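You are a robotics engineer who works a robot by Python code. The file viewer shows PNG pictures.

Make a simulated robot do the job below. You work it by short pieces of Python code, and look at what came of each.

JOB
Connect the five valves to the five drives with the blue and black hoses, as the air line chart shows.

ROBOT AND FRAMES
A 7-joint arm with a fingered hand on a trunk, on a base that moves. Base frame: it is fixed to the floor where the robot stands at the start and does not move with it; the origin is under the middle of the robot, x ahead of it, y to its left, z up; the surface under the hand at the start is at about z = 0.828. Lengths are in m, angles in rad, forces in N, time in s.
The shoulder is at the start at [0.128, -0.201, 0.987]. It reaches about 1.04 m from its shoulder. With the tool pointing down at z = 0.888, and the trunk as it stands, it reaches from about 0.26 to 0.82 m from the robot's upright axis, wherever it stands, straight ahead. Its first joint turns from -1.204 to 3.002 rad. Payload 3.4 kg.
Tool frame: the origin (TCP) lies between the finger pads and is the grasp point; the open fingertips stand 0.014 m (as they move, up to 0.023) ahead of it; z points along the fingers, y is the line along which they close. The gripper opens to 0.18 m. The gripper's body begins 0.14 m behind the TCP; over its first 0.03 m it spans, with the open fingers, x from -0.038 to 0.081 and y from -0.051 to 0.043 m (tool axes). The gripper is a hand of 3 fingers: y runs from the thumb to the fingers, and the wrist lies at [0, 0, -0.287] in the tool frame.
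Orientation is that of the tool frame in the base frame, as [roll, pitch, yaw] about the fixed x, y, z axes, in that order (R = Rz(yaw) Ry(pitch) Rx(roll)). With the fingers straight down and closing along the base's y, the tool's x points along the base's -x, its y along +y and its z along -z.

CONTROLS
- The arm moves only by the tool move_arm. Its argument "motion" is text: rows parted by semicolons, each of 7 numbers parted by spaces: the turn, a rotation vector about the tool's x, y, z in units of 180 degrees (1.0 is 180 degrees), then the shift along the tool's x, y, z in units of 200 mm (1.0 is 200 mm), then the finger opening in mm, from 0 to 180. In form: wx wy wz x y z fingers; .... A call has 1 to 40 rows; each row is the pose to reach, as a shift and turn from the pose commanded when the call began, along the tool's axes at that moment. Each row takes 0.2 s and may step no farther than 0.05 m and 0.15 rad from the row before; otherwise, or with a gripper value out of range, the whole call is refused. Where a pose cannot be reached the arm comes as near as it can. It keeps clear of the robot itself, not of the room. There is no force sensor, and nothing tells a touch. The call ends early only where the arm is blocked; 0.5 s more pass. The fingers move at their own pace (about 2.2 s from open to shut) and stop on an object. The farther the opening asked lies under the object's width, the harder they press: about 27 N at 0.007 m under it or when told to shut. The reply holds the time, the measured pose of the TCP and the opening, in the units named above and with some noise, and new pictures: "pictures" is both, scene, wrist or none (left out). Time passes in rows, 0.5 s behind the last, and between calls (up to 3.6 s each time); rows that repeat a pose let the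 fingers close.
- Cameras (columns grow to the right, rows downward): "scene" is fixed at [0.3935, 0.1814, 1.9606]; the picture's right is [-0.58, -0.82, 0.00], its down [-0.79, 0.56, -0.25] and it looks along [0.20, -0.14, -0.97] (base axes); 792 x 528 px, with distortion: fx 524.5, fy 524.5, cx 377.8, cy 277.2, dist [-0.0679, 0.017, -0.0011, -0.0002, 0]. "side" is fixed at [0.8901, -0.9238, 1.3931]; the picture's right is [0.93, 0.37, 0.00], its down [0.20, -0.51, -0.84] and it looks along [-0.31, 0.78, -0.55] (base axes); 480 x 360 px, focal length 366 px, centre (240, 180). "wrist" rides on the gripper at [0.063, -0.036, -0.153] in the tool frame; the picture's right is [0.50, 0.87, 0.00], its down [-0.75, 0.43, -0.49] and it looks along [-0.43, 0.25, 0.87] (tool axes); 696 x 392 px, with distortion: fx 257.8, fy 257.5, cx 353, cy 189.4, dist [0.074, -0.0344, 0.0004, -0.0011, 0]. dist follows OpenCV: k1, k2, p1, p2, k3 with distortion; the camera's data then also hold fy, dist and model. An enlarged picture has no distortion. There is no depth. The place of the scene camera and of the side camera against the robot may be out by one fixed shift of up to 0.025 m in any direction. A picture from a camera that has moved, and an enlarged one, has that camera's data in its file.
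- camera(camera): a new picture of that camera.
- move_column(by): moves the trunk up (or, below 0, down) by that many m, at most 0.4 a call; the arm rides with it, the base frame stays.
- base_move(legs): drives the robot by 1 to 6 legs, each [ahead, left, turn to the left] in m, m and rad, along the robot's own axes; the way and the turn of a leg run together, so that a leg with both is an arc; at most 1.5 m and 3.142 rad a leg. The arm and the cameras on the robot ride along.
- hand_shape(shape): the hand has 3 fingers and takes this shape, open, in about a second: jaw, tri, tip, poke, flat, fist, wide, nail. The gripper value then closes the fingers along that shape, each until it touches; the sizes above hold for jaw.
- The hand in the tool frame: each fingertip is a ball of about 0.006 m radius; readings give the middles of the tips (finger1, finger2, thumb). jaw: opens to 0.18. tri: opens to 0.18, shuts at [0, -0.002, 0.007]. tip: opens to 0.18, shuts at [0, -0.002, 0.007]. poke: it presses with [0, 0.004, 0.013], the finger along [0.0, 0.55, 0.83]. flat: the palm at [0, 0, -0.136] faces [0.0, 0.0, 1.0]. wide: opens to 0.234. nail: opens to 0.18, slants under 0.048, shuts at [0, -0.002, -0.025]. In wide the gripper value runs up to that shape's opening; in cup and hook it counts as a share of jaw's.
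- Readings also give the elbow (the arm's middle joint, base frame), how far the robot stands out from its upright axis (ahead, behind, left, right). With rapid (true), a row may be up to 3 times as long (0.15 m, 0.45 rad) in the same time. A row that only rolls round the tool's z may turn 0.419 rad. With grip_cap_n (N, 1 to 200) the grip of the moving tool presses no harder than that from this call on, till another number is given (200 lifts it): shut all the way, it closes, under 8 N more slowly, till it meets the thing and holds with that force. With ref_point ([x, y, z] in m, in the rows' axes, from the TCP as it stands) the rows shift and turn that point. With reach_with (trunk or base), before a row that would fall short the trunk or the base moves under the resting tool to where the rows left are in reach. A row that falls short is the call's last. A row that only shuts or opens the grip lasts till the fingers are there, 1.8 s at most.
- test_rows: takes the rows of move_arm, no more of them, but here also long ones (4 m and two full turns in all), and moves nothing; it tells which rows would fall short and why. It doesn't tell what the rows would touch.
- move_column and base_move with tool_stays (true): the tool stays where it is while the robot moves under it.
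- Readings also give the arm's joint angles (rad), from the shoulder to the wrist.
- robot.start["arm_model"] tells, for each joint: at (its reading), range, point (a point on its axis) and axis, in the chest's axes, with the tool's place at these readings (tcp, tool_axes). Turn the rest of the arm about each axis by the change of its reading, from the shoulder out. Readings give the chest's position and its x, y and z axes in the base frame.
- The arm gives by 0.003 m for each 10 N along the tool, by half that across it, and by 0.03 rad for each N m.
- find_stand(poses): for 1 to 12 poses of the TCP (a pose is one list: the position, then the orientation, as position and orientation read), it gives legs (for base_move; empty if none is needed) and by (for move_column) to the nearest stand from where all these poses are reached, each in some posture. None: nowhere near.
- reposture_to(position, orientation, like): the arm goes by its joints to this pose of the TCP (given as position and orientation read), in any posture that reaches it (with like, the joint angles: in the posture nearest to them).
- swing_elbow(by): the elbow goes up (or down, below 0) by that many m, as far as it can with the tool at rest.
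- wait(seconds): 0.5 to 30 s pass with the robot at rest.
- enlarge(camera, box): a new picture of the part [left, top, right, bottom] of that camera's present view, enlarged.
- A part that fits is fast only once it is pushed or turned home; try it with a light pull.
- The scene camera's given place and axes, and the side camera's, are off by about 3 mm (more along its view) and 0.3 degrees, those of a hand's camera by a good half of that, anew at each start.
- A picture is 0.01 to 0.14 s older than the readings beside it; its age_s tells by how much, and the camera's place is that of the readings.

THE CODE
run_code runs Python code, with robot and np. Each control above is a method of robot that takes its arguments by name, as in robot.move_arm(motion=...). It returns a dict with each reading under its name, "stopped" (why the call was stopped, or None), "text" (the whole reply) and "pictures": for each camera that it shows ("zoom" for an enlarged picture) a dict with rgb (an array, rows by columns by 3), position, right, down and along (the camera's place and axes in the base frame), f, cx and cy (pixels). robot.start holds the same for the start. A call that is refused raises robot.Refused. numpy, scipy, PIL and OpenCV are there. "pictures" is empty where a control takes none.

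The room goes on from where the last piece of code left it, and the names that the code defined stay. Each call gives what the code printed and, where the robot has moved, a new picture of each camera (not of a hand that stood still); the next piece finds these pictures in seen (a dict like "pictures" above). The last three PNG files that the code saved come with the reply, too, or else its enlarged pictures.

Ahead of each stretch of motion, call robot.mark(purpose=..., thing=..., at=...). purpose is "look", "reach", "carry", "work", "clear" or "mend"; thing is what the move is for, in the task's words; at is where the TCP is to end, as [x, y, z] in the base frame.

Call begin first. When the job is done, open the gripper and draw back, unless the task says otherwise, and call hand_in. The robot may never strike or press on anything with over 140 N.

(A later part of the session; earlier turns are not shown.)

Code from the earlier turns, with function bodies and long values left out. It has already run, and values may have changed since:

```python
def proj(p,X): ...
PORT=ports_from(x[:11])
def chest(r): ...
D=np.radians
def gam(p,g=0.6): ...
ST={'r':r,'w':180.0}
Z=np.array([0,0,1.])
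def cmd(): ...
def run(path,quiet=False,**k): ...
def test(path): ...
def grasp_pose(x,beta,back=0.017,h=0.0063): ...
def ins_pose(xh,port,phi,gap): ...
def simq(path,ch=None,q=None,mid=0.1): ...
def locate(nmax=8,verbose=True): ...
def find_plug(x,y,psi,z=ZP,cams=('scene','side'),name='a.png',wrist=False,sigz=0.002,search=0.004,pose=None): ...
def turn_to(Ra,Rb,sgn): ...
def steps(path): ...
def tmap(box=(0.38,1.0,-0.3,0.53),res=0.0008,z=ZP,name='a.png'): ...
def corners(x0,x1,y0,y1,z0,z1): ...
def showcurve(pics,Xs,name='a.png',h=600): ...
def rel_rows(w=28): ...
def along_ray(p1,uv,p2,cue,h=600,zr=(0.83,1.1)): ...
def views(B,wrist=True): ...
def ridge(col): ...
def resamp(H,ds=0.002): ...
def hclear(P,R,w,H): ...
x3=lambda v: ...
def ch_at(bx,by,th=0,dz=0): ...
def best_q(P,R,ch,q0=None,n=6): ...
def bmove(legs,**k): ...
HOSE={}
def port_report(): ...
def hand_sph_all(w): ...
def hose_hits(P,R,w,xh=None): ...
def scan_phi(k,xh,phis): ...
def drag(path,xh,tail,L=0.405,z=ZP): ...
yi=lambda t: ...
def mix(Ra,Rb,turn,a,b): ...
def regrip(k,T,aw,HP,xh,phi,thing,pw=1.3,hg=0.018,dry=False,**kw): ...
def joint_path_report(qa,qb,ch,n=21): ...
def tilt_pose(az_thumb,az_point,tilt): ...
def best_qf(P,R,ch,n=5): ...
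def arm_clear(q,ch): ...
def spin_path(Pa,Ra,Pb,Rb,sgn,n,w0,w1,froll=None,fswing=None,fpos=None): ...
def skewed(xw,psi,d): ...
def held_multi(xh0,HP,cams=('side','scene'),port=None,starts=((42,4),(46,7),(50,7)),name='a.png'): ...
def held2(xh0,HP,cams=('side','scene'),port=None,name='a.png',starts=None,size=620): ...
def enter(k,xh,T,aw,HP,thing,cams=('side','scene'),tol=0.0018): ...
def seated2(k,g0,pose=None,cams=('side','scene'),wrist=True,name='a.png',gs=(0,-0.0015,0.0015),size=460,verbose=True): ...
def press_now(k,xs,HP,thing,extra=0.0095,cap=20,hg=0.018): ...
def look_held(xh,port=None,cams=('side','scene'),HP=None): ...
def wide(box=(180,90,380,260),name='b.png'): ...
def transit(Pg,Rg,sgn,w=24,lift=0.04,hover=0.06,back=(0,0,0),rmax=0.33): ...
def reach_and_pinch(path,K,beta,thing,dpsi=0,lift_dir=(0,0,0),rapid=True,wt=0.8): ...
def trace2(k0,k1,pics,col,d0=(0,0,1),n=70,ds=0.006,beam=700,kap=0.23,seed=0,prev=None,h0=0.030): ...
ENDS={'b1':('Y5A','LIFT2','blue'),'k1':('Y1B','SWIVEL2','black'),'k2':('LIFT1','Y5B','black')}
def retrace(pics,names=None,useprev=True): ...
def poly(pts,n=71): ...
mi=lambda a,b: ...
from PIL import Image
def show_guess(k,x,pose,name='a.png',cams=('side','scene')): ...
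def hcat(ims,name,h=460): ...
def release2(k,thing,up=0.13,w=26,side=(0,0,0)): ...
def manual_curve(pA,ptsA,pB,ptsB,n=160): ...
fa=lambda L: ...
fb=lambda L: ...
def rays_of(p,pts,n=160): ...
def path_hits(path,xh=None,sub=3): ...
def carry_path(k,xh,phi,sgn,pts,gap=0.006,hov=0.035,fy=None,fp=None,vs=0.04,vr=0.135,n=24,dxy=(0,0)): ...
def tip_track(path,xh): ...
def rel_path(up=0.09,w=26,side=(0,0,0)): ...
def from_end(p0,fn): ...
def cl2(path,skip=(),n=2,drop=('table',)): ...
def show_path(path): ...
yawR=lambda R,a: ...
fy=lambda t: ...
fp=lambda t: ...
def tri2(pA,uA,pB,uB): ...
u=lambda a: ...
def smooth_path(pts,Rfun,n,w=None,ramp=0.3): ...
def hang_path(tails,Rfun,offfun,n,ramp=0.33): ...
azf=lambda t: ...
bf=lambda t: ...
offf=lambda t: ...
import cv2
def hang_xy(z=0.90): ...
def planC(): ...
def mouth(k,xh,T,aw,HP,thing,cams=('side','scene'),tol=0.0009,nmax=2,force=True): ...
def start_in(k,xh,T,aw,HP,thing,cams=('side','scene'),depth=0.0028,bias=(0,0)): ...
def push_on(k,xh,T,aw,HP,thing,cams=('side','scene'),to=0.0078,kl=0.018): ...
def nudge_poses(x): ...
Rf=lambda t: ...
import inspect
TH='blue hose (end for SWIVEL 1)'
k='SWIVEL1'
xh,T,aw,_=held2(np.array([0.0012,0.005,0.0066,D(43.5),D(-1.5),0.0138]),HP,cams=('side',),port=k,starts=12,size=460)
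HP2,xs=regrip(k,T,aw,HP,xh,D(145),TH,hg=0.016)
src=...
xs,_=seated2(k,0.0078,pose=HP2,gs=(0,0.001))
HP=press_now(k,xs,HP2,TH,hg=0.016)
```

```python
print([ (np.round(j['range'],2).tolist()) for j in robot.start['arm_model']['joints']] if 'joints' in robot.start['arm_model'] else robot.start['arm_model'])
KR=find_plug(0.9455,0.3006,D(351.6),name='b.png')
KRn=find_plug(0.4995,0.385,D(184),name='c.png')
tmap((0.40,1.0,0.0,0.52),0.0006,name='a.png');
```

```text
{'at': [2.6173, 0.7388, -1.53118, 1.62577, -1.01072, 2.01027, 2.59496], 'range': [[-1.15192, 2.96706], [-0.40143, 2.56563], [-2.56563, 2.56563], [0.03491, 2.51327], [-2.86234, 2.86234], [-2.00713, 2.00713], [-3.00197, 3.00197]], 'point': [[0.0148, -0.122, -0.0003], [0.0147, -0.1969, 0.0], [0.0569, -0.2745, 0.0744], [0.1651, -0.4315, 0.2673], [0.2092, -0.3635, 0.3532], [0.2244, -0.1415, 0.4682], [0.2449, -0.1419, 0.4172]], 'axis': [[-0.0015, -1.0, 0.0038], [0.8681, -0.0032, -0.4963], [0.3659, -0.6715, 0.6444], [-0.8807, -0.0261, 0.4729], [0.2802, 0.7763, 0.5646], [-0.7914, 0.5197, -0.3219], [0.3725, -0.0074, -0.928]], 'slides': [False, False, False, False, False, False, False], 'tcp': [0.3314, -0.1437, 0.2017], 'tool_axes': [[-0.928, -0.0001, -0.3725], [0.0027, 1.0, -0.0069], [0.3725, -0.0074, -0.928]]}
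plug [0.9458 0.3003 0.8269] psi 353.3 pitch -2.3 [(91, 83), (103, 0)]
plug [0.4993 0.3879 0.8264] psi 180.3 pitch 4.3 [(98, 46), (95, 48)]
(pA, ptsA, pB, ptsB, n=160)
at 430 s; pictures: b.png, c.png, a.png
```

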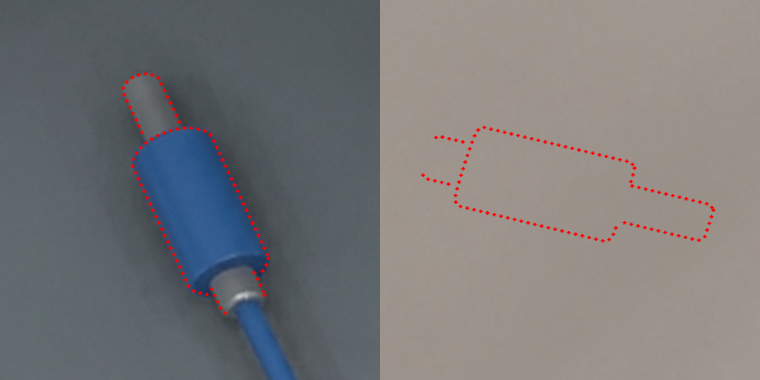

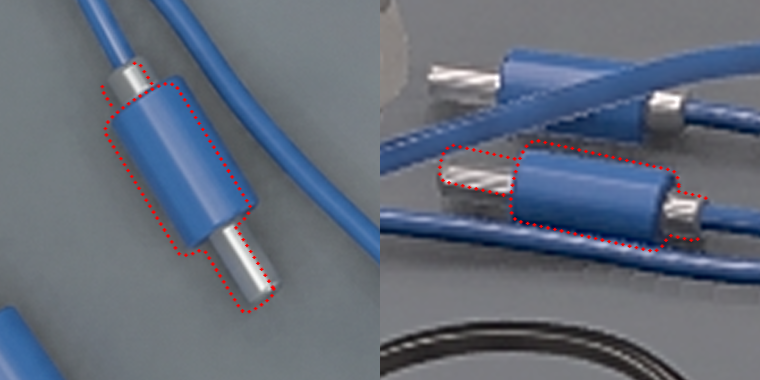

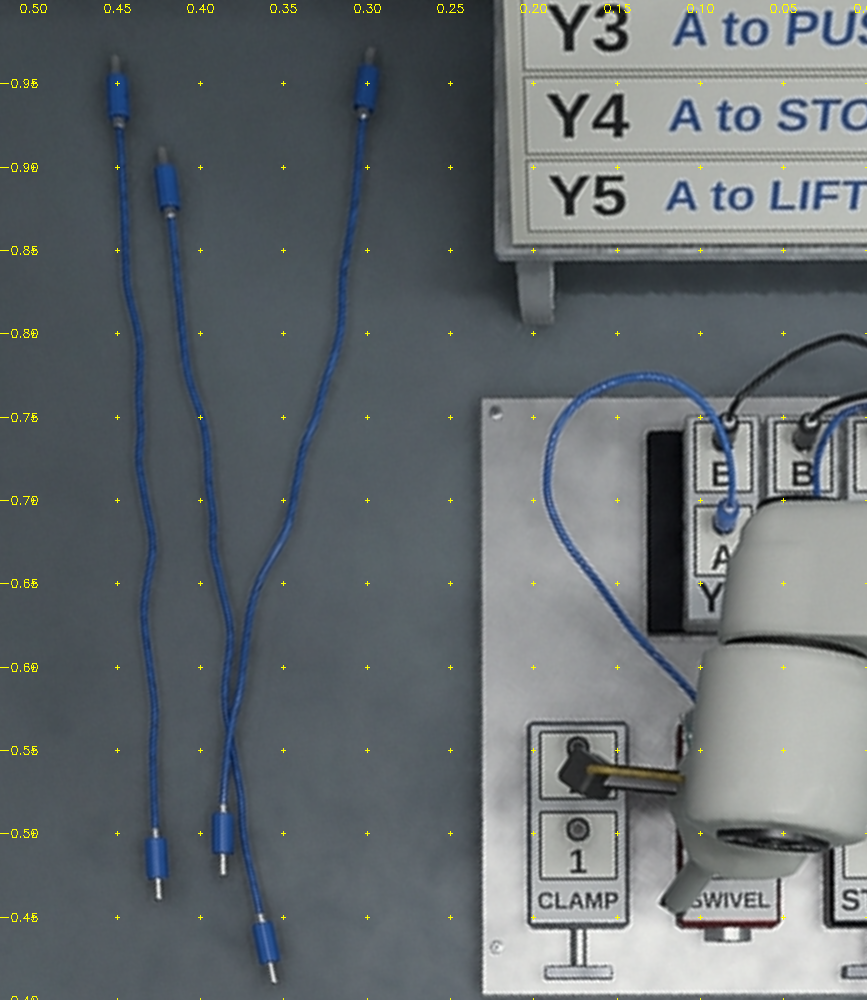

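```python
KR=find_plug(0.9458,0.3003,D(353),cams=('scene',),sigz=1e-4,search=0,name='b.png')
Pg,Rg=grasp_pose([KR[0],KR[1],KR[3]],D(47)); print(Pg)
p0=rel_path(0.10,26,(0,0,0))
for sgn in (+1,-1):
    p1=from_end(p0,lambda:transit(Pg,Rg,sgn,lift=0.12,hover=0.06))
    q=simq(p0+p1); print(sgn,len(p1)); print(np.round(q[[0,len(q)//3,2*len(q)//3,-1]],2)); print(cl2(p1,n=3))
    xh0=np.array([0.001,0.005,0.0065,D(45),0,0.015])
    for phi in (170,180,200):
        Pi,Ri=ins_pose(xh0,PORT['Y2A'],D(phi),0.0)
        print(phi,best_q(Pi,Ri,chest(ST['r']),n=3))
```

```text
plug [0.9461 0.3003 0.8265] psi 352.8 pitch -0.0 [(92, 82)]
[0.9417 0.3009 0.8361]
roll 2.65 steps [0.0476 0.2167 0.0592]
1 19
[[ 1.72  0.83 -2.04  2.21 -1.73  1.22 -1.13  0.    0.47 -0.25  1.3 ]
 [ 1.92  0.72 -1.69  2.05 -1.46  1.53 -0.64  0.    0.49 -0.21  1.38]
 [ 1.68  0.21 -1.79  1.38 -2.08  1.26  1.03  0.    0.57 -0.03  1.31]
 [ 1.45  0.   -1.85  0.98 -2.32  1.04  1.46  0.    0.57  0.05  1.22]]
[('chart', 7), ('stand', 31), ('wall', 67)]
170 (np.float64(0.17361041590332085), array([ 1.5421,  0.8423, -1.9306,  2.3282, -2.6482,  1.4839, -1.2882]))
180 (np.float64(0.13810331912874152), array([ 1.2948,  1.0375, -1.6561,  2.3626, -2.7077,  1.332 , -1.6302]))
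200 (np.float64(0.21057371972606387), array([ 1.1019,  1.2585, -1.4458,  2.2935, -2.5461,  0.8784, -2.1529]))
roll -3.63 steps [0.0476 0.292  0.0593]
-1 19
[[ 1.72  0.83 -2.04  2.21 -1.73  1.22 -1.13  0.    0.47 -0.25  1.3 ]
 [ 1.88  0.73 -1.65  2.04 -1.48  1.56 -1.99  0.    0.49 -0.21  1.37]
 [ 2.2  -0.16 -2.54  1.82 -2.35  0.76 -2.97  0.12  0.51  0.1   1.47]
 [ 1.86 -0.1  -2.54  1.61 -2.83  0.76 -2.97  0.23  0.56  0.07  1.36]]
[('chart', 14), ('stand', 39), ('wall', 67)]
170 (np.float64(0.17365235926562672), array([ 1.5432,  0.8419, -1.9318,  2.3282, -2.6479,  1.4836, -1.2874]))
180 (np.float64(0.13816246619811834), array([ 1.3008,  1.0366, -1.6628,  2.3625, -2.7074,  1.3311, -1.6268]))
200 (np.float64(0.21186817677593905), array([ 1.0432,  1.2589, -1.3819,  2.2924, -2.5401,  0.8848, -2.175 ]))
at 430 s; pictures: b.png
```

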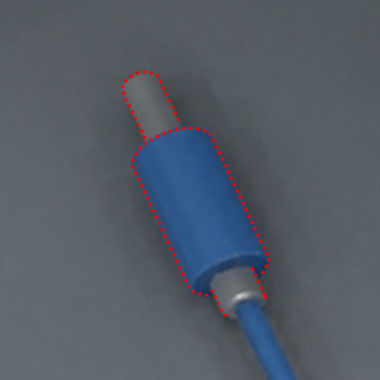

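```python
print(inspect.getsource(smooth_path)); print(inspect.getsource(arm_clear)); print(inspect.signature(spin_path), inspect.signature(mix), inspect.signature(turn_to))
p0=rel_path(0.085,26,(0,0.005,0))
p1=from_end(p0,lambda:transit(Pg,Rg,+1,lift=0.09,hover=0.05,back=(-0.03,0.02,0)))
n=len(p1)
p1=[(P+np.array([-0.02,0.05,0])*np.sin(np.pi*min(1,(i+1)/(n-3)))**1.0,R,w) for i,(P,R,w) in enumerate(p1)]
path=p0+p1
print(cl2(p1,n=3),steps(path).max(0)); show_path(path)
q=simq(path); print([arm_clear(q_[:7],chest(ST['r'])) for q_ in q[::4]])
```

```text
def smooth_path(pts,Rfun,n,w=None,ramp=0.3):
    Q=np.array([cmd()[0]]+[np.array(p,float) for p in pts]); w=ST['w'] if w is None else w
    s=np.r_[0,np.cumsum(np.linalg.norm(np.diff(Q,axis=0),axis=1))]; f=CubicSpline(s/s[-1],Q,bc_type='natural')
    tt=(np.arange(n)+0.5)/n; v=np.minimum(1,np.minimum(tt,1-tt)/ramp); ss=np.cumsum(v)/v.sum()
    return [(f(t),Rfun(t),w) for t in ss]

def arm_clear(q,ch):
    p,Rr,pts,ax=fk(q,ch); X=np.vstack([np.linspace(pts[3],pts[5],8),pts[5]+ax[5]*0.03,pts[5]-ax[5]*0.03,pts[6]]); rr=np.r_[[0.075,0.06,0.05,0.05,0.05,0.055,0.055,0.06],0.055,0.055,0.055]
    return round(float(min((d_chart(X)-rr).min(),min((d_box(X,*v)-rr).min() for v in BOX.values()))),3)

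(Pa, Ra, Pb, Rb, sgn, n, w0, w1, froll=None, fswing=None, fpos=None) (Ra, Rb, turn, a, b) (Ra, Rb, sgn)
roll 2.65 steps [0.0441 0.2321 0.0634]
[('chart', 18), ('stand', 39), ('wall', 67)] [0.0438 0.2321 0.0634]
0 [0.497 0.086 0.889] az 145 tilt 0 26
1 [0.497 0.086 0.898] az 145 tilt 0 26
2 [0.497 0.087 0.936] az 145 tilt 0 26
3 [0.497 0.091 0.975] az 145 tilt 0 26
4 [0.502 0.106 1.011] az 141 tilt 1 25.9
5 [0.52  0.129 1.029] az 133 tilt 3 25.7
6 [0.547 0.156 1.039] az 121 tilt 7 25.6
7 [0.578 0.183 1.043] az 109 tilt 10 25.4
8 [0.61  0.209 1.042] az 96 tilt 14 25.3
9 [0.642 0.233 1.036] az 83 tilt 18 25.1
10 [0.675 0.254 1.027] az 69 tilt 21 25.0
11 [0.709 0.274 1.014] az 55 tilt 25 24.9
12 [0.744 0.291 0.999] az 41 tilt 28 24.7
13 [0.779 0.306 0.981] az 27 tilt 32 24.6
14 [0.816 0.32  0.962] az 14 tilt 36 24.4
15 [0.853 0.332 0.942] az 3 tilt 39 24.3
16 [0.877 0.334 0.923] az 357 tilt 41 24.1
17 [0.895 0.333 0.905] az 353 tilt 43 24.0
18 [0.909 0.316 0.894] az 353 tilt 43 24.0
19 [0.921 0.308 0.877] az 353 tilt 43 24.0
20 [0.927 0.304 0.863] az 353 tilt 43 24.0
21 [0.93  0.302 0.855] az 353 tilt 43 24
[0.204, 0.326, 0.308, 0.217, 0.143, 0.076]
at 430 s; pictures: none, as the robot has not moved
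```

```python
print([cl2([p],n=1) for p in path[10:]]); print(cl2([(Pg,Rg,24)],n=3))
print(test(path)); print(path_hits(p1,None) if False else '')
```

```text
[[('stand', 125)], [('stand', 99)], [('stand', 80)], [('chart', 67)], [('chart', 63)], [('chart', 69)], [('stand', 69)], [('chart', 62)], [('chart', 39)], [('chart', 24)], [('chart', 19)], [('chart', 18)]]
[('chart', 16), ('stand', 24), ('wall', 55)]
22 rows: every row is in reach

every row is in reach
fingertips at the last pose, as now bent (base frame): [[0.929, 0.297, 0.849], [0.932, 0.314, 0.849], [0.937, 0.304, 0.857]]
at 430 s; pictures: scene, wrist, side
```

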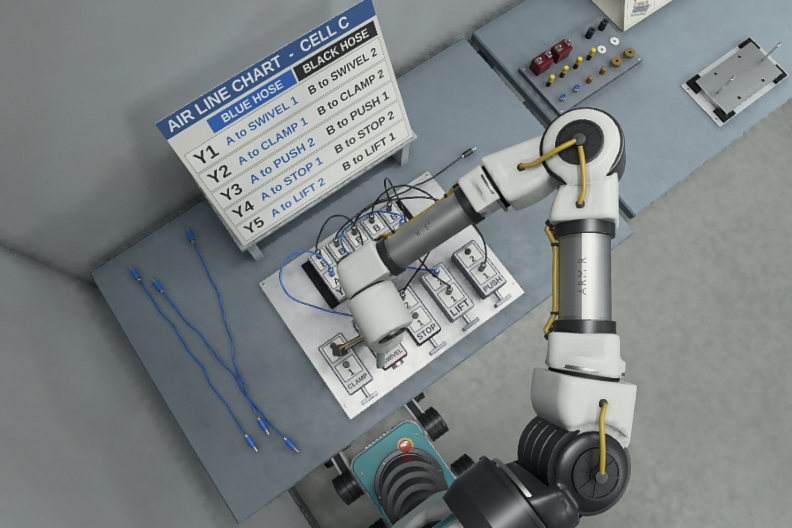

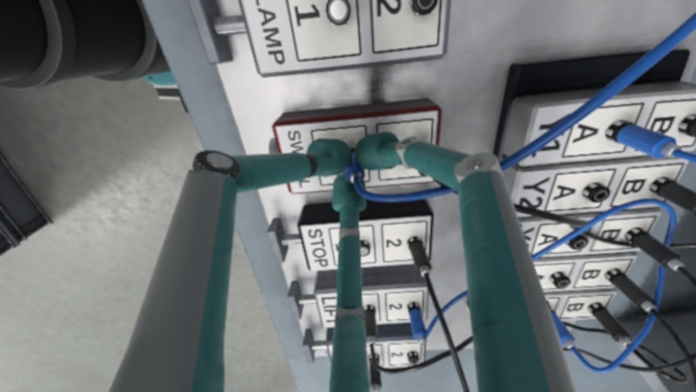

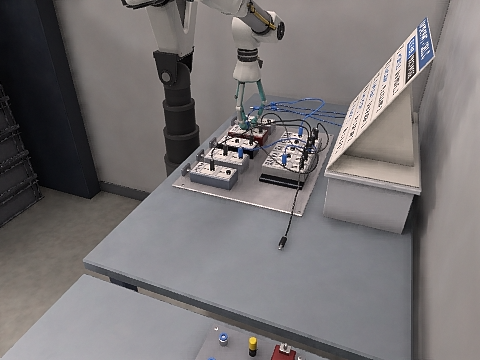

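```python
robot.mark(purpose='clear',thing=TH,at=list(map(float,p0[-1][0])))
r=run(p0,grip_cap_n=5)
x_,_=seated2('SWIVEL1',0.0,pose=locate(),name='b.png',gs=(0,))
```

```text
t 430.9 pos [0.4955, 0.0911, 0.9757] ori [3.141, -0.005, 0.953] w 0.0253 stopped None
 tips [[0.0164, 0.0105, 0.0081], [-0.017, 0.0098, 0.0073], [0.0004, -0.0194, 0.0072]] 
 q [2.032, 0.803, -2.107, 2.281, -1.475, 1.222, -1.134] elbow [0.4649, -0.2402, 1.3846] chest [0.1779, 0.2118, 1.275]
 err mm [-1.6  0.5  1. ] cam [-1.   2.2  1.6] rad [ 0.0037 -0.0034 -0.0001]
rings [('CLAMP2', [0.8, 1.0]), ('PUSH2', [0.2, 1.8])] 
 corr [-0.6 -0.9  0.2] [-0.0014  0.0003  0.0012] res 0.2
SWIVEL1 gap mm -0.0 tilt [-0.029 -0.004] off [ 0.1 -0. ] ['side'] [(55, 49), (35, 30)] others [(76, np.float64(-0.0)), (73, np.float64(-0.1)), (70, np.float64(-0.0)), (70, np.float64(-0.0))]
at 431 s; pictures: scene, wrist, side, b.png
```

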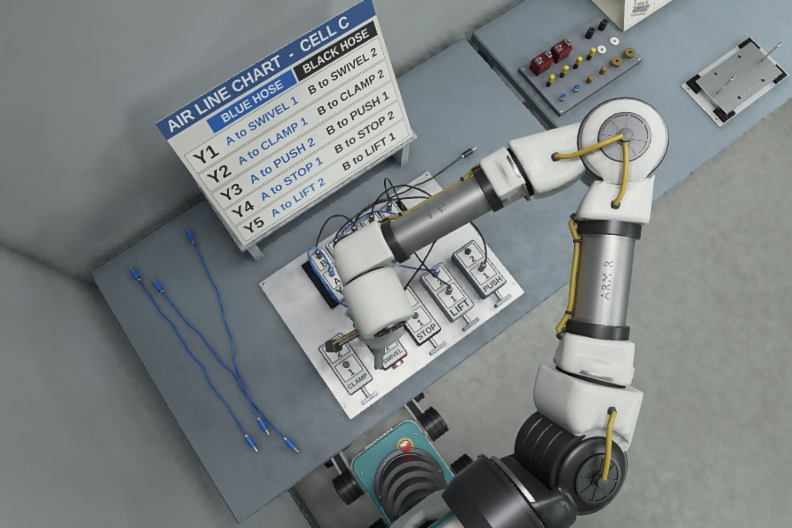

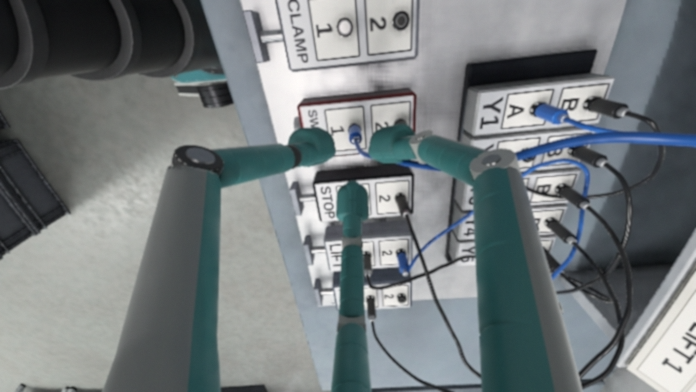

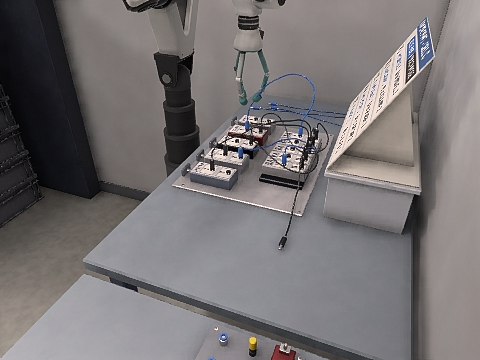

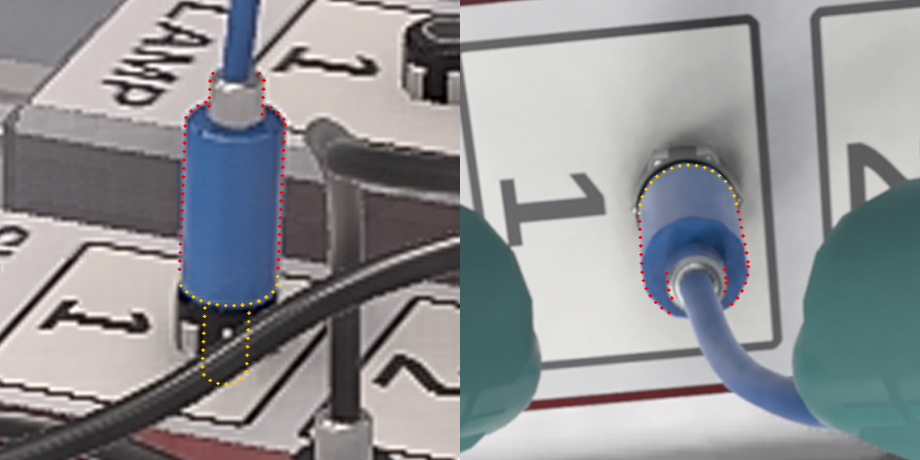

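```python
ENDS['p']=('SWIVEL1','Y1A','blue')
pics=views(corners(0.47,0.80,-0.12,0.2,0.86,1.06),wrist=False)
retrace(pics,['p'],useprev=False)
showcurve(pics,[HOSE['p'],HOSE['b1'],HOSE['k1']],h=700)
print(np.round(resamp(HOSE['p'],0.03),3)); path_hits(p1)
```

```text
[[ 0.498  0.085  0.9  ]
 [ 0.506  0.07   0.925]
 [ 0.516  0.052  0.947]
 [ 0.526  0.031  0.965]
 [ 0.536  0.006  0.979]
 [ 0.546 -0.02   0.989]
 [ 0.552 -0.048  0.986]
 [ 0.548 -0.058  0.959]
 [ 0.566 -0.05   0.938]
 [ 0.588 -0.032  0.93 ]
 [ 0.609 -0.011  0.924]
 [ 0.627  0.012  0.919]
 [ 0.643  0.038  0.917]
 [ 0.659  0.063  0.915]
 [ 0.675  0.088  0.914]]
hose hits: []
at 431 s; pictures: a.png
```

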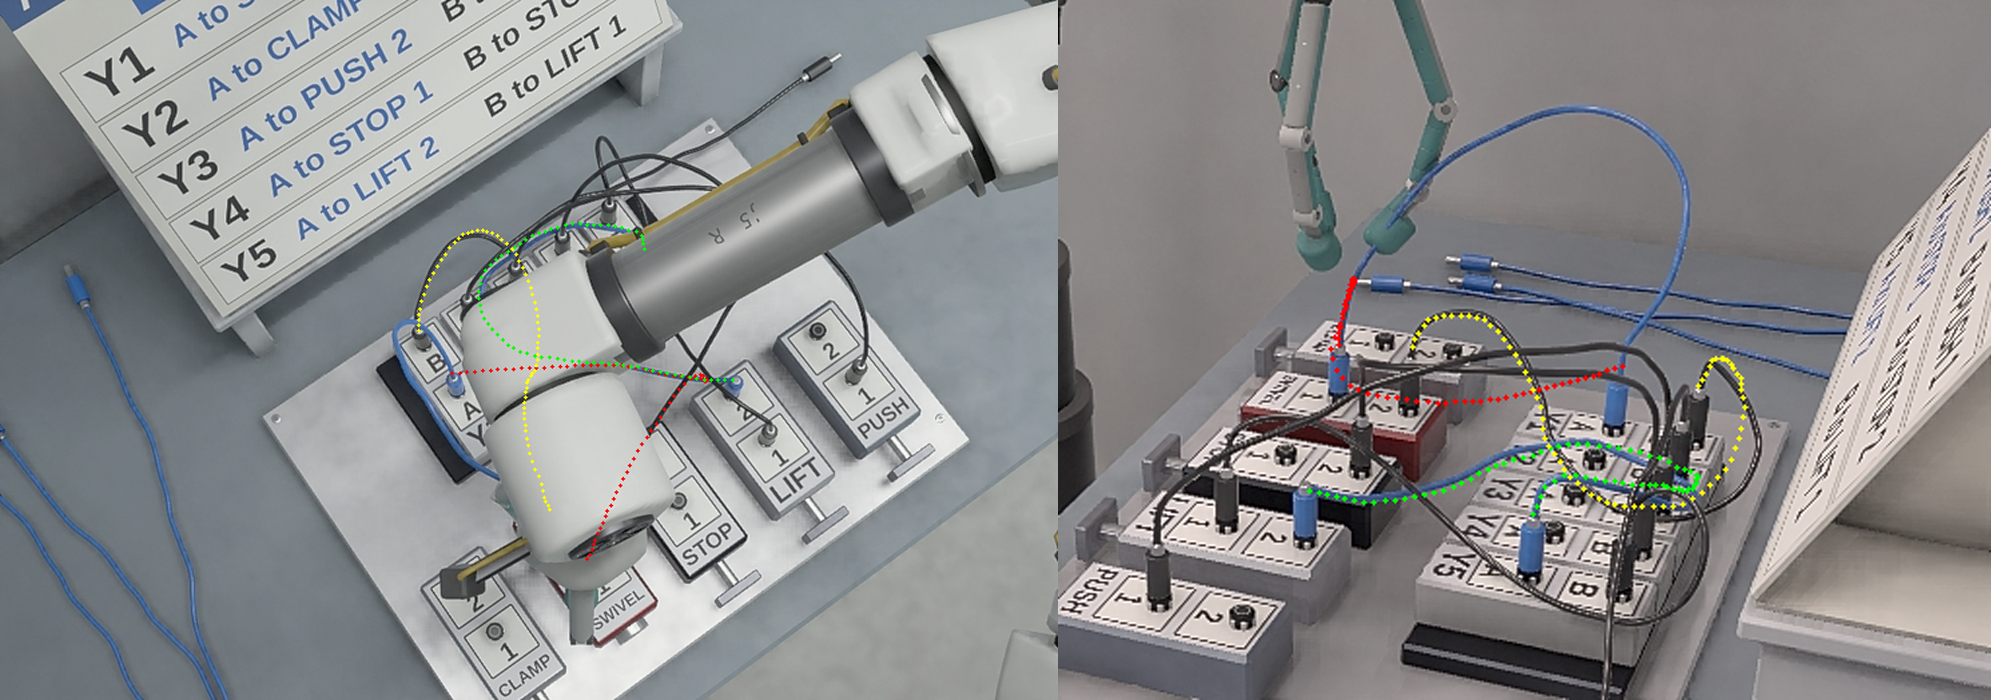

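```python
HOSE.pop('p')
TH='blue hose (end for Y2 A)'
ST['bad']=False
res=reach_and_pinch(p1,KR,D(47),TH,lift_dir=(-0.006,0.004,0))
print(res[0] if res else None)
```

```text
t 435.0 pos [0.9273, 0.3045, 0.8556] ori [-2.389, 0.002, -1.692] w 0.0234 stopped None
 tips [[0.0155, 0.0091, 0.0071], [-0.0161, 0.0087, 0.0073], [0.0003, -0.0193, 0.0074]] 
 q [1.627, -0.084, -2.194, 1.002, -2.059, 0.902, 1.616] elbow [0.5744, 0.0771, 1.2734] chest [0.1773, 0.2166, 1.2765]
 err mm [-2.2  2.1  0.3] cam [-0.   2.2  1.4] rad [ 0.0017 -0.0023  0.0039]
plug [0.9438 0.3002 0.8265] psi 352.9 pitch -0.0 [(68, 62)]
wrist - fixed [-2.2227 -0.1286] 0.02907620894056899
t 436.4 pos [0.9408, 0.3006, 0.8348] ori [-2.389, 0.002, -1.69] w 0.0166 stopped None
 tips [[0.0117, 0.0044, 0.0059], [-0.0112, 0.0042, 0.0063], [-0.0005, -0.0097, 0.0054]] 
 q [1.569, -0.099, -2.196, 0.909, -2.066, 0.866, 1.574] elbow [0.576, 0.0833, 1.2483] chest [0.1771, 0.2167, 1.2765]
 err mm [-0.1 -0.1  0.2] cam [ 1.   1.2 -0.2] rad [ 0.0017 -0.0023  0.0056]
span 0.0229
t 437.7 pos [0.9353, 0.3057, 0.8624] ori [-2.389, 0.004, -1.69] w 0.016 stopped None
 tips [[0.0099, 0.0037, 0.0065], [-0.0112, 0.0042, 0.0063], [-0.0007, -0.0084, 0.0049]] 
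 q [1.621, -0.084, -2.176, 0.976, -2.051, 0.902, 1.581] elbow [0.5752, 0.0784, 1.2724] chest [0.1772, 0.2167, 1.2765]
 err mm [0.4 1.  1.3] cam [3.  0.2 1.6] rad [ 0.0037 -0.0026  0.0056]
in hand M [0.8 5.6 7. ] beta 45.9 side 0.7 back 15.6 shift [-0.3  0.1  0.1] ['side', 'scene'] [(33, 30), (53, 0), (27, 7)] 
 tip [0.9656 0.3014 0.8533] axis [ 0.9913 -0.1307 -0.0172]
[0.0008 0.0056 0.007  0.801  0.0119 0.0156]
at 438 s; pictures: scene, wrist, side, c.png, a.png
```

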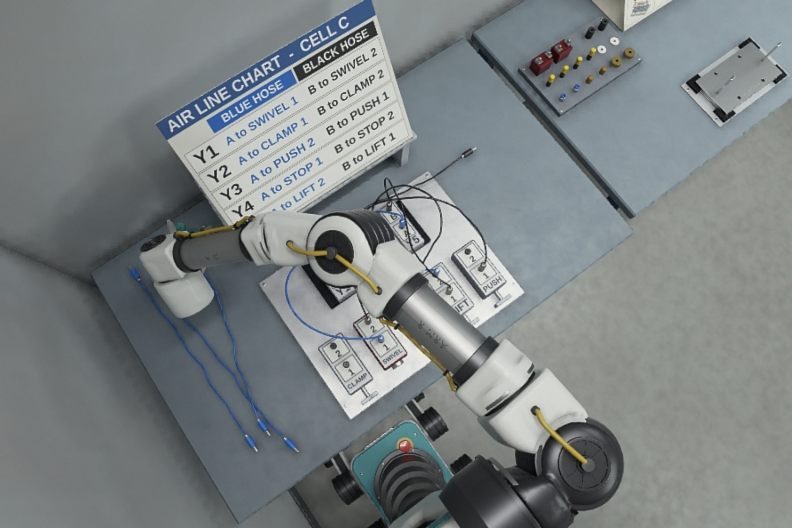

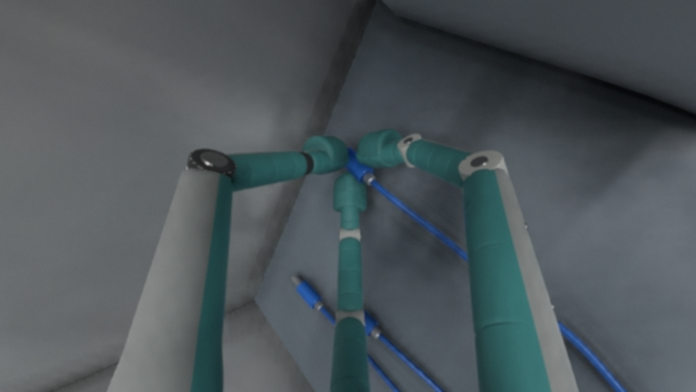

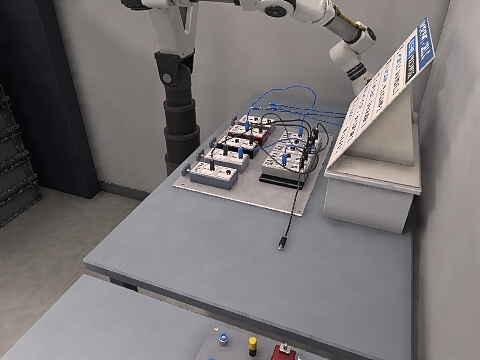

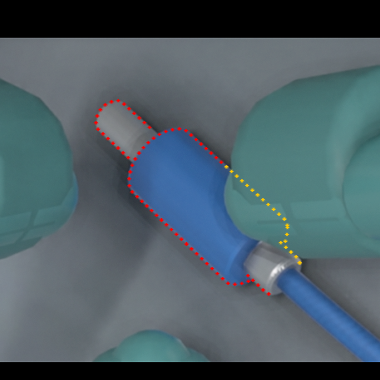

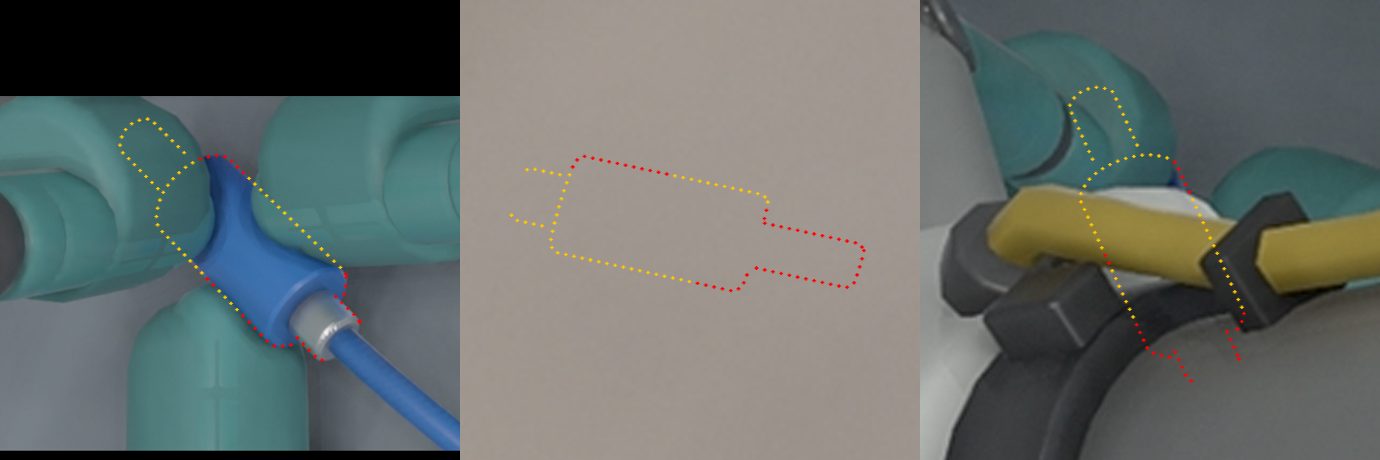

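```python
xh=np.array([0.001,0.005,0.0066,D(45.7),0.005,0.0152])
pics=views(corners(0.47,0.80,-0.05,0.24,0.86,1.04),wrist=False)
print([p['rgb'].shape for p in pics])
def gridshow(p,name,step=50,scale=1):
    im=np.ascontiguousarray(gam(p,0.8))
    if scale!=1: im=cv2.resize(im,None,fx=scale,fy=scale,interpolation=cv2.INTER_CUBIC)
    for x in range(0,p['rgb'].shape[1],step):
        for y in range(0,p['rgb'].shape[0],step): cv2.drawMarker(im,(int(x*scale),int(y*scale)),(255,255,0),cv2.MARKER_CROSS,5,1)
        cv2.putText(im,str(x),(int(x*scale)+2,12),0,0.4,(255,0,0),1)
    for y in range(0,p['rgb'].shape[0],step): cv2.putText(im,str(y),(2,int(y*scale)+4),0,0.4,(255,0,0),1)
    Image.fromarray(im).save(name)
gridshow(pics[0],'a.png',scale=1.5); gridshow(pics[1],'b.png',scale=2)
```

```text
[(524, 792, 3), (360, 480, 3)]
at 438 s; pictures: a.png, b.png
```

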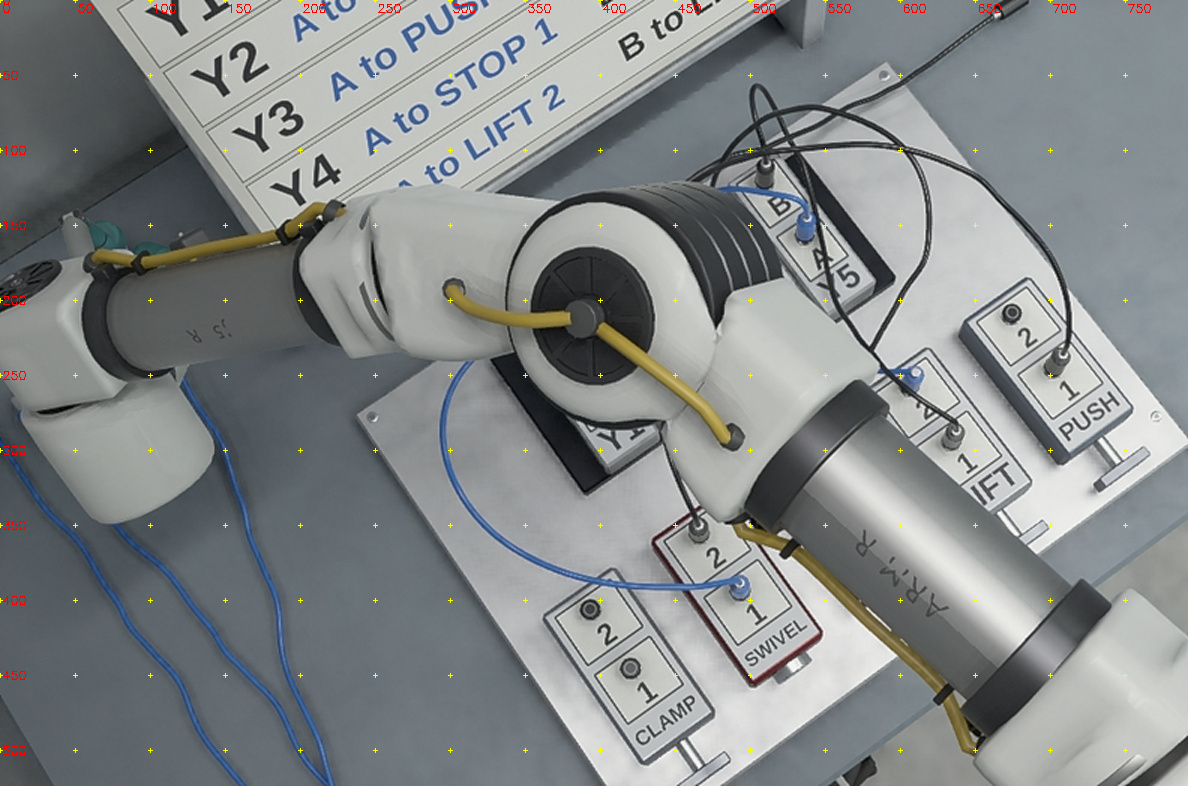

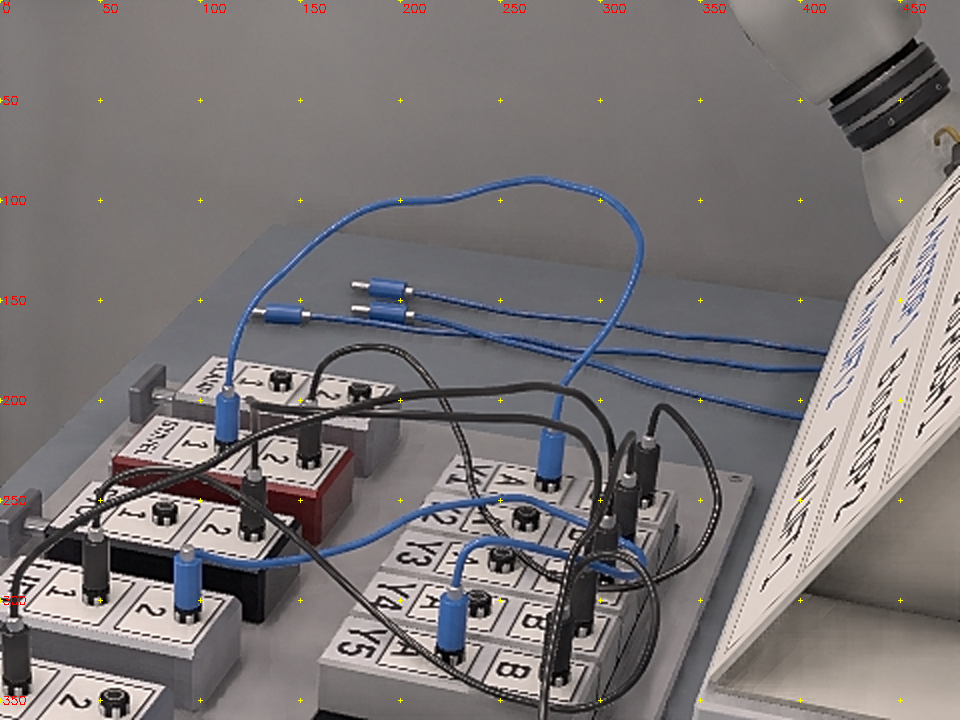

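```python
ya=proj(pics[0],PORT['Y1A']+Z*0.032)[0]; print(ya)
A=[(493,387.5),(467,391),(427,391),(387,385),(347,370),(313,340),(297,307),(297,273),(313,243),(340,225),(368,228),tuple(ya)]
B=[(114,192),(117,170),(130,145),(160,119),(195,101),(230,97),(267,90),(300,96),(320,120),(312,150),(295,177),(281,196),(277,210)]
HOSE['p']=manual_curve(pics[0],A,pics[1],B)
print(np.round(resamp(HOSE['p'],0.03),3))
showcurve(pics,[HOSE['p'],HOSE['b1'],HOSE['k1']],h=600)
scan_phi('Y2A',xh,[140,155,170,180,190,200,210,225])
```

```text
[387.1579 245.6697]
mean miss mm 0.5458655711228694 len 0.4098291159291121
[[0.499 0.086 0.905]
 [0.501 0.099 0.931]
 [0.511 0.119 0.951]
 [0.526 0.142 0.963]
 [0.544 0.163 0.974]
 [0.567 0.182 0.979]
 [0.594 0.194 0.982]
 [0.622 0.198 0.99 ]
 [0.651 0.192 0.994]
 [0.676 0.176 0.993]
 [0.693 0.152 0.986]
 [0.698 0.125 0.975]
 [0.692 0.105 0.954]
 [0.68  0.092 0.931]]
140 [('Y1A', 14), ('Y1B', 24)] slant {'b1': (0, 'plug'), 'p': (-16, 'body')} hover {'b1': (3, 'plug'), 'p': (-2, 'body')} upright {'b1': (3, 'f2t')} q 0.35
155 [('Y1A', 8), ('SWIVEL2', 19)] slant {'b1': (0, 'plug'), 'k1': (0, 'thp'), 'p': (-8, 'body')} hover {'b1': (3, 'plug'), 'k1': (-2, 'thp')} upright {} q 0.3
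170 [('Y1A', 6), ('SWIVEL2', 21)] slant {'b1': (0, 'plug'), 'k1': (3, 'thd')} hover {'b1': (3, 'plug'), 'k1': (-5, 'thd')} upright {} q 0.16
180 [('Y1A', 6), ('Y3A', 25)] slant {'b1': (0, 'plug'), 'k1': (-1, 'thd')} hover {'b1': (3, 'plug'), 'k1': (-5, 'thd')} upright {} q 0.11
190 [('Y1A', 9), ('STOP2', 23)] slant {'b1': (0, 'plug'), 'k1': (-5, 'thd')} hover {'b1': (3, 'plug'), 'k1': (0, 'thd')} upright {'p': (-1, 'f1m')} q 0.14
200 [('Y1A', 12), ('STOP2', 18)] slant {'b1': (0, 'plug'), 'k1': (-6, 'thd')} hover {'b1': (3, 'plug'), 'k1': (4, 'thd')} upright {'p': (-5, 'f1m')} q 0.2
210 [('Y1A', 17), ('STOP2', 24)] slant {'b1': (-2, 'tht'), 'k1': (-3, 'thd')} hover {'b1': (3, 'plug')} upright {'b1': (3, 'tht'), 'p': (-3, 'f1m')} q 0.3
225 [('Y3A', 20), ('Y3B', 21)] slant {'b1': (-6, 'tht'), 'k1': (1, 'thd')} hover {'b1': (3, 'plug')} upright {'b1': (1, 'tht')} q -0.28
at 438 s; pictures: a.png
```

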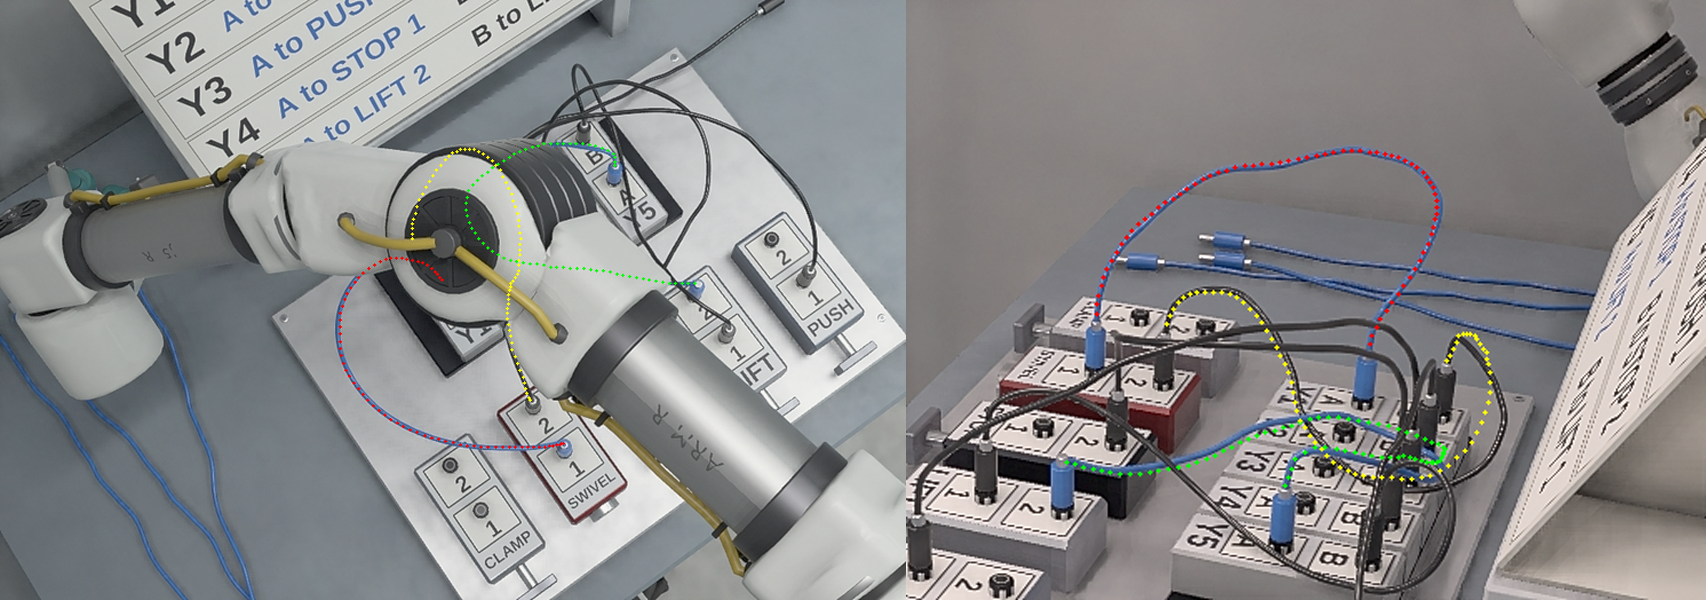

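```python
k='Y2A'; phi=D(183)
path,Pi,Ri=carry_path(k,xh,phi,+1,[(0.905,0.32,0.925),(0.83,0.325,1.02),(0.745,0.25,1.10),(0.69,0.13,1.13),(0.667,0.045,1.10),(0.664,0.043,1.0)],gap=0.016,hov=0.03,fy=lambda t:np.clip((t-0.08)/0.70,0,1),fp=lambda t:np.clip((t-0.12)/0.72,0,1),n=30,vs=0.04,vr=0.14)
print(len(path),Pi); print(cl2(path,skip=(k,),n=4)); path_hits(path,xh); print(test(path))
show_path(path); print(drag(path,xh,(0.515,0.386)))
q=simq(path); print(np.round(q[::4],2)); print([arm_clear(q_[:7],chest(ST['r'])) for q_ in q[::3]])
```

```text
turn 190 steps [[0.0194 0.0036 0.0025]
 [0.0335 0.0461 0.0313]
 [0.0277 0.1189 0.0804]
 [0.0209 0.138  0.0942]
 [0.0196 0.1395 0.0964]
 [0.0196 0.1399 0.0933]
 [0.0193 0.1399 0.0886]
 [0.0186 0.1399 0.0838]
 [0.018  0.1399 0.0792]
 [0.0171 0.1329 0.0711]
 [0.0189 0.1399 0.0708]
 [0.02   0.1399 0.067 ]
 [0.0206 0.1399 0.0636]
 [0.0206 0.1399 0.061 ]
 [0.0198 0.1399 0.059 ]
 [0.0186 0.1399 0.058 ]
 [0.018  0.1399 0.0579]
 [0.0186 0.1399 0.0587]
 [0.0194 0.1399 0.0603]
 [0.0188 0.1329 0.0596]
 [0.0199 0.1399 0.0658]
 [0.0195 0.1399 0.0694]
 [0.0191 0.1399 0.0735]
 [0.0203 0.1399 0.0779]
 [0.0223 0.1399 0.0825]
 [0.0225 0.1398 0.0873]
 [0.0199 0.1374 0.0939]
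 [0.0218 0.1197 0.1011]
 [0.0342 0.0679 0.0662]
 [0.0376 0.0123 0.0123]
 [0.0399 0.0006 0.0006]
 [0.0363 0.     0.    ]
 [0.0191 0.     0.    ]]
33 [0.665  0.0419 0.9237]
[('chart', 25), ('Y1A', 25), ('valves', 35), ('Y2B', 37)]
hose hits: [(np.float64(33.0), {'k1': (2, 'thd')})]
33 rows: every row is in reach

every row is in reach
fingertips at the last pose, as now bent (base frame): [[0.672, 0.053, 0.923], [0.673, 0.032, 0.923], [0.663, 0.042, 0.914]]
0 [0.928 0.31  0.878] az 353 tilt 43 9.0
1 [0.914 0.317 0.908] az 356 tilt 43 9.0
2 [0.9   0.32  0.932] az 2 tilt 42 9.0
3 [0.889 0.322 0.949] az 10 tilt 40 9.0
4 [0.877 0.323 0.965] az 17 tilt 37 9.0
5 [0.865 0.324 0.98 ] az 25 tilt 33 9.0
6 [0.852 0.324 0.995] az 32 tilt 30 9.0
7 [0.84  0.325 1.009] az 39 tilt 27 9.0
8 [0.828 0.324 1.022] az 47 tilt 24 9.0
9 [0.816 0.321 1.034] az 54 tilt 20 9.0
10 [0.804 0.314 1.047] az 61 tilt 17 9.0
11 [0.792 0.305 1.06 ] az 68 tilt 14 9.0
12 [0.78  0.293 1.071] az 75 tilt 10 9.0
13 [0.768 0.279 1.082] az 83 tilt 7 9.0
14 [0.757 0.266 1.091] az 90 tilt 4 9.0
15 [0.747 0.252 1.099] az 97 tilt 0 9.0
16 [0.738 0.238 1.105] az 105 tilt 3 9.0
17 [0.729 0.223 1.111] az 112 tilt 6 9.0
18 [0.72  0.206 1.117] az 119 tilt 9 9.0
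19 [0.713 0.19  1.121] az 126 tilt 13 9.0
20 [0.705 0.172 1.125] az 133 tilt 16 9.0
21 [0.698 0.154 1.128] az 141 tilt 19 9.0
22 [0.692 0.136 1.129] az 148 tilt 23 9.0
23 [0.686 0.116 1.128] az 155 tilt 26 9.0
24 [0.68  0.095 1.125] az 163 tilt 29 9.0
25 [0.675 0.074 1.119] az 170 tilt 33 9.0
26 [0.67  0.057 1.109] az 177 tilt 36 9.0
27 [0.667 0.047 1.09 ] az 182 tilt 41 9.0
28 [0.665 0.044 1.056] az 183 tilt 45 9.0
29 [0.664 0.043 1.019] az 183 tilt 46 9.0
30 [0.664 0.043 0.979] az 183 tilt 46 9.0
31 [0.665 0.042 0.943] az 183 tilt 46 9.0
32 [0.665 0.042 0.924] az 183 tilt 46 9
(array([0.5719, 0.3132]), np.float64(113.04947125966287))
[[ 1.59 -0.03 -2.03  1.02 -2.15  0.99  1.53  0.    0.58  0.06  1.26]
 [ 1.66  0.25 -1.8   1.34 -2.    0.96  1.    0.    0.57 -0.04  1.29]
 [ 1.66  0.32 -1.66  1.26 -1.54  1.12  0.15  0.    0.57 -0.07  1.3 ]
 [ 1.73  0.28 -1.62  1.16 -1.36  1.45 -0.43  0.    0.57 -0.05  1.33]
 [ 1.88  0.29 -1.73  1.26 -1.32  1.62 -0.88  0.    0.56 -0.06  1.38]
 [ 2.03  0.42 -1.8   1.59 -1.43  1.62 -1.21  0.    0.53 -0.1   1.42]
 [ 2.12  0.72 -1.83  2.04 -1.69  1.5  -1.53  0.    0.47 -0.21  1.43]
 [ 1.84  1.11 -1.74  2.44 -2.23  1.33 -1.75  0.    0.39 -0.31  1.32]
 [ 1.38  1.09 -1.69  2.4  -2.67  1.28 -1.67  0.    0.4  -0.31  1.23]]
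[0.084, 0.107, 0.115, 0.128, 0.15, 0.183, 0.228, 0.281, 0.329, 0.348, 0.224]
at 438 s; pictures: scene, wrist, side
```

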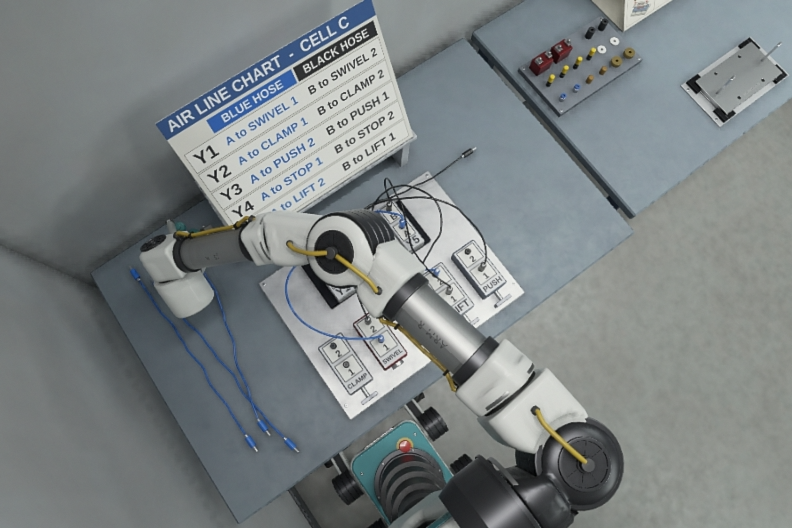

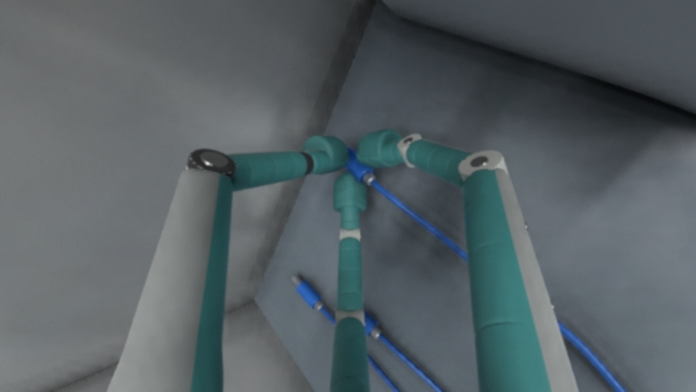

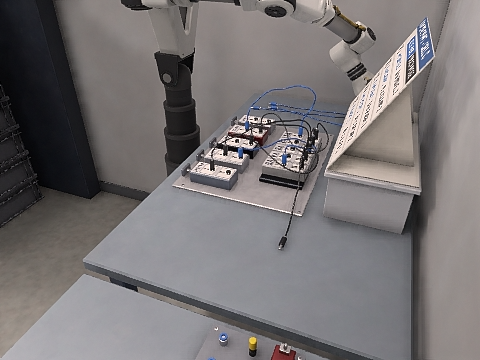

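```python
robot.mark(purpose='carry',thing=TH,at=list(map(float,Pi)))
r=run(path[:28]); rest=path[28:]
tmap((0.40,0.85,0.0,0.50),0.0005,name='a.png');
```

```text
t 443.8 pos [0.6671, 0.0454, 1.0904] ori [2.424, 0.002, 1.594] w 0.0161 stopped None
 tips [[0.0112, 0.0037, 0.0067], [-0.0112, 0.0042, 0.0063], [-0.0007, -0.0084, 0.0049]] 
 q [2.155, 1.004, -1.96, 2.37, -2.016, 1.276, -1.707] elbow [0.4033, -0.2913, 1.3958] chest [0.1758, 0.211, 1.2793]
 err mm [ 0.1 -1.4 -0.1] cam [1.9 0.7 1.8] rad [ 0.0017  0.0022 -0.0038]
at 444 s; pictures: scene, wrist, side, a.png
```

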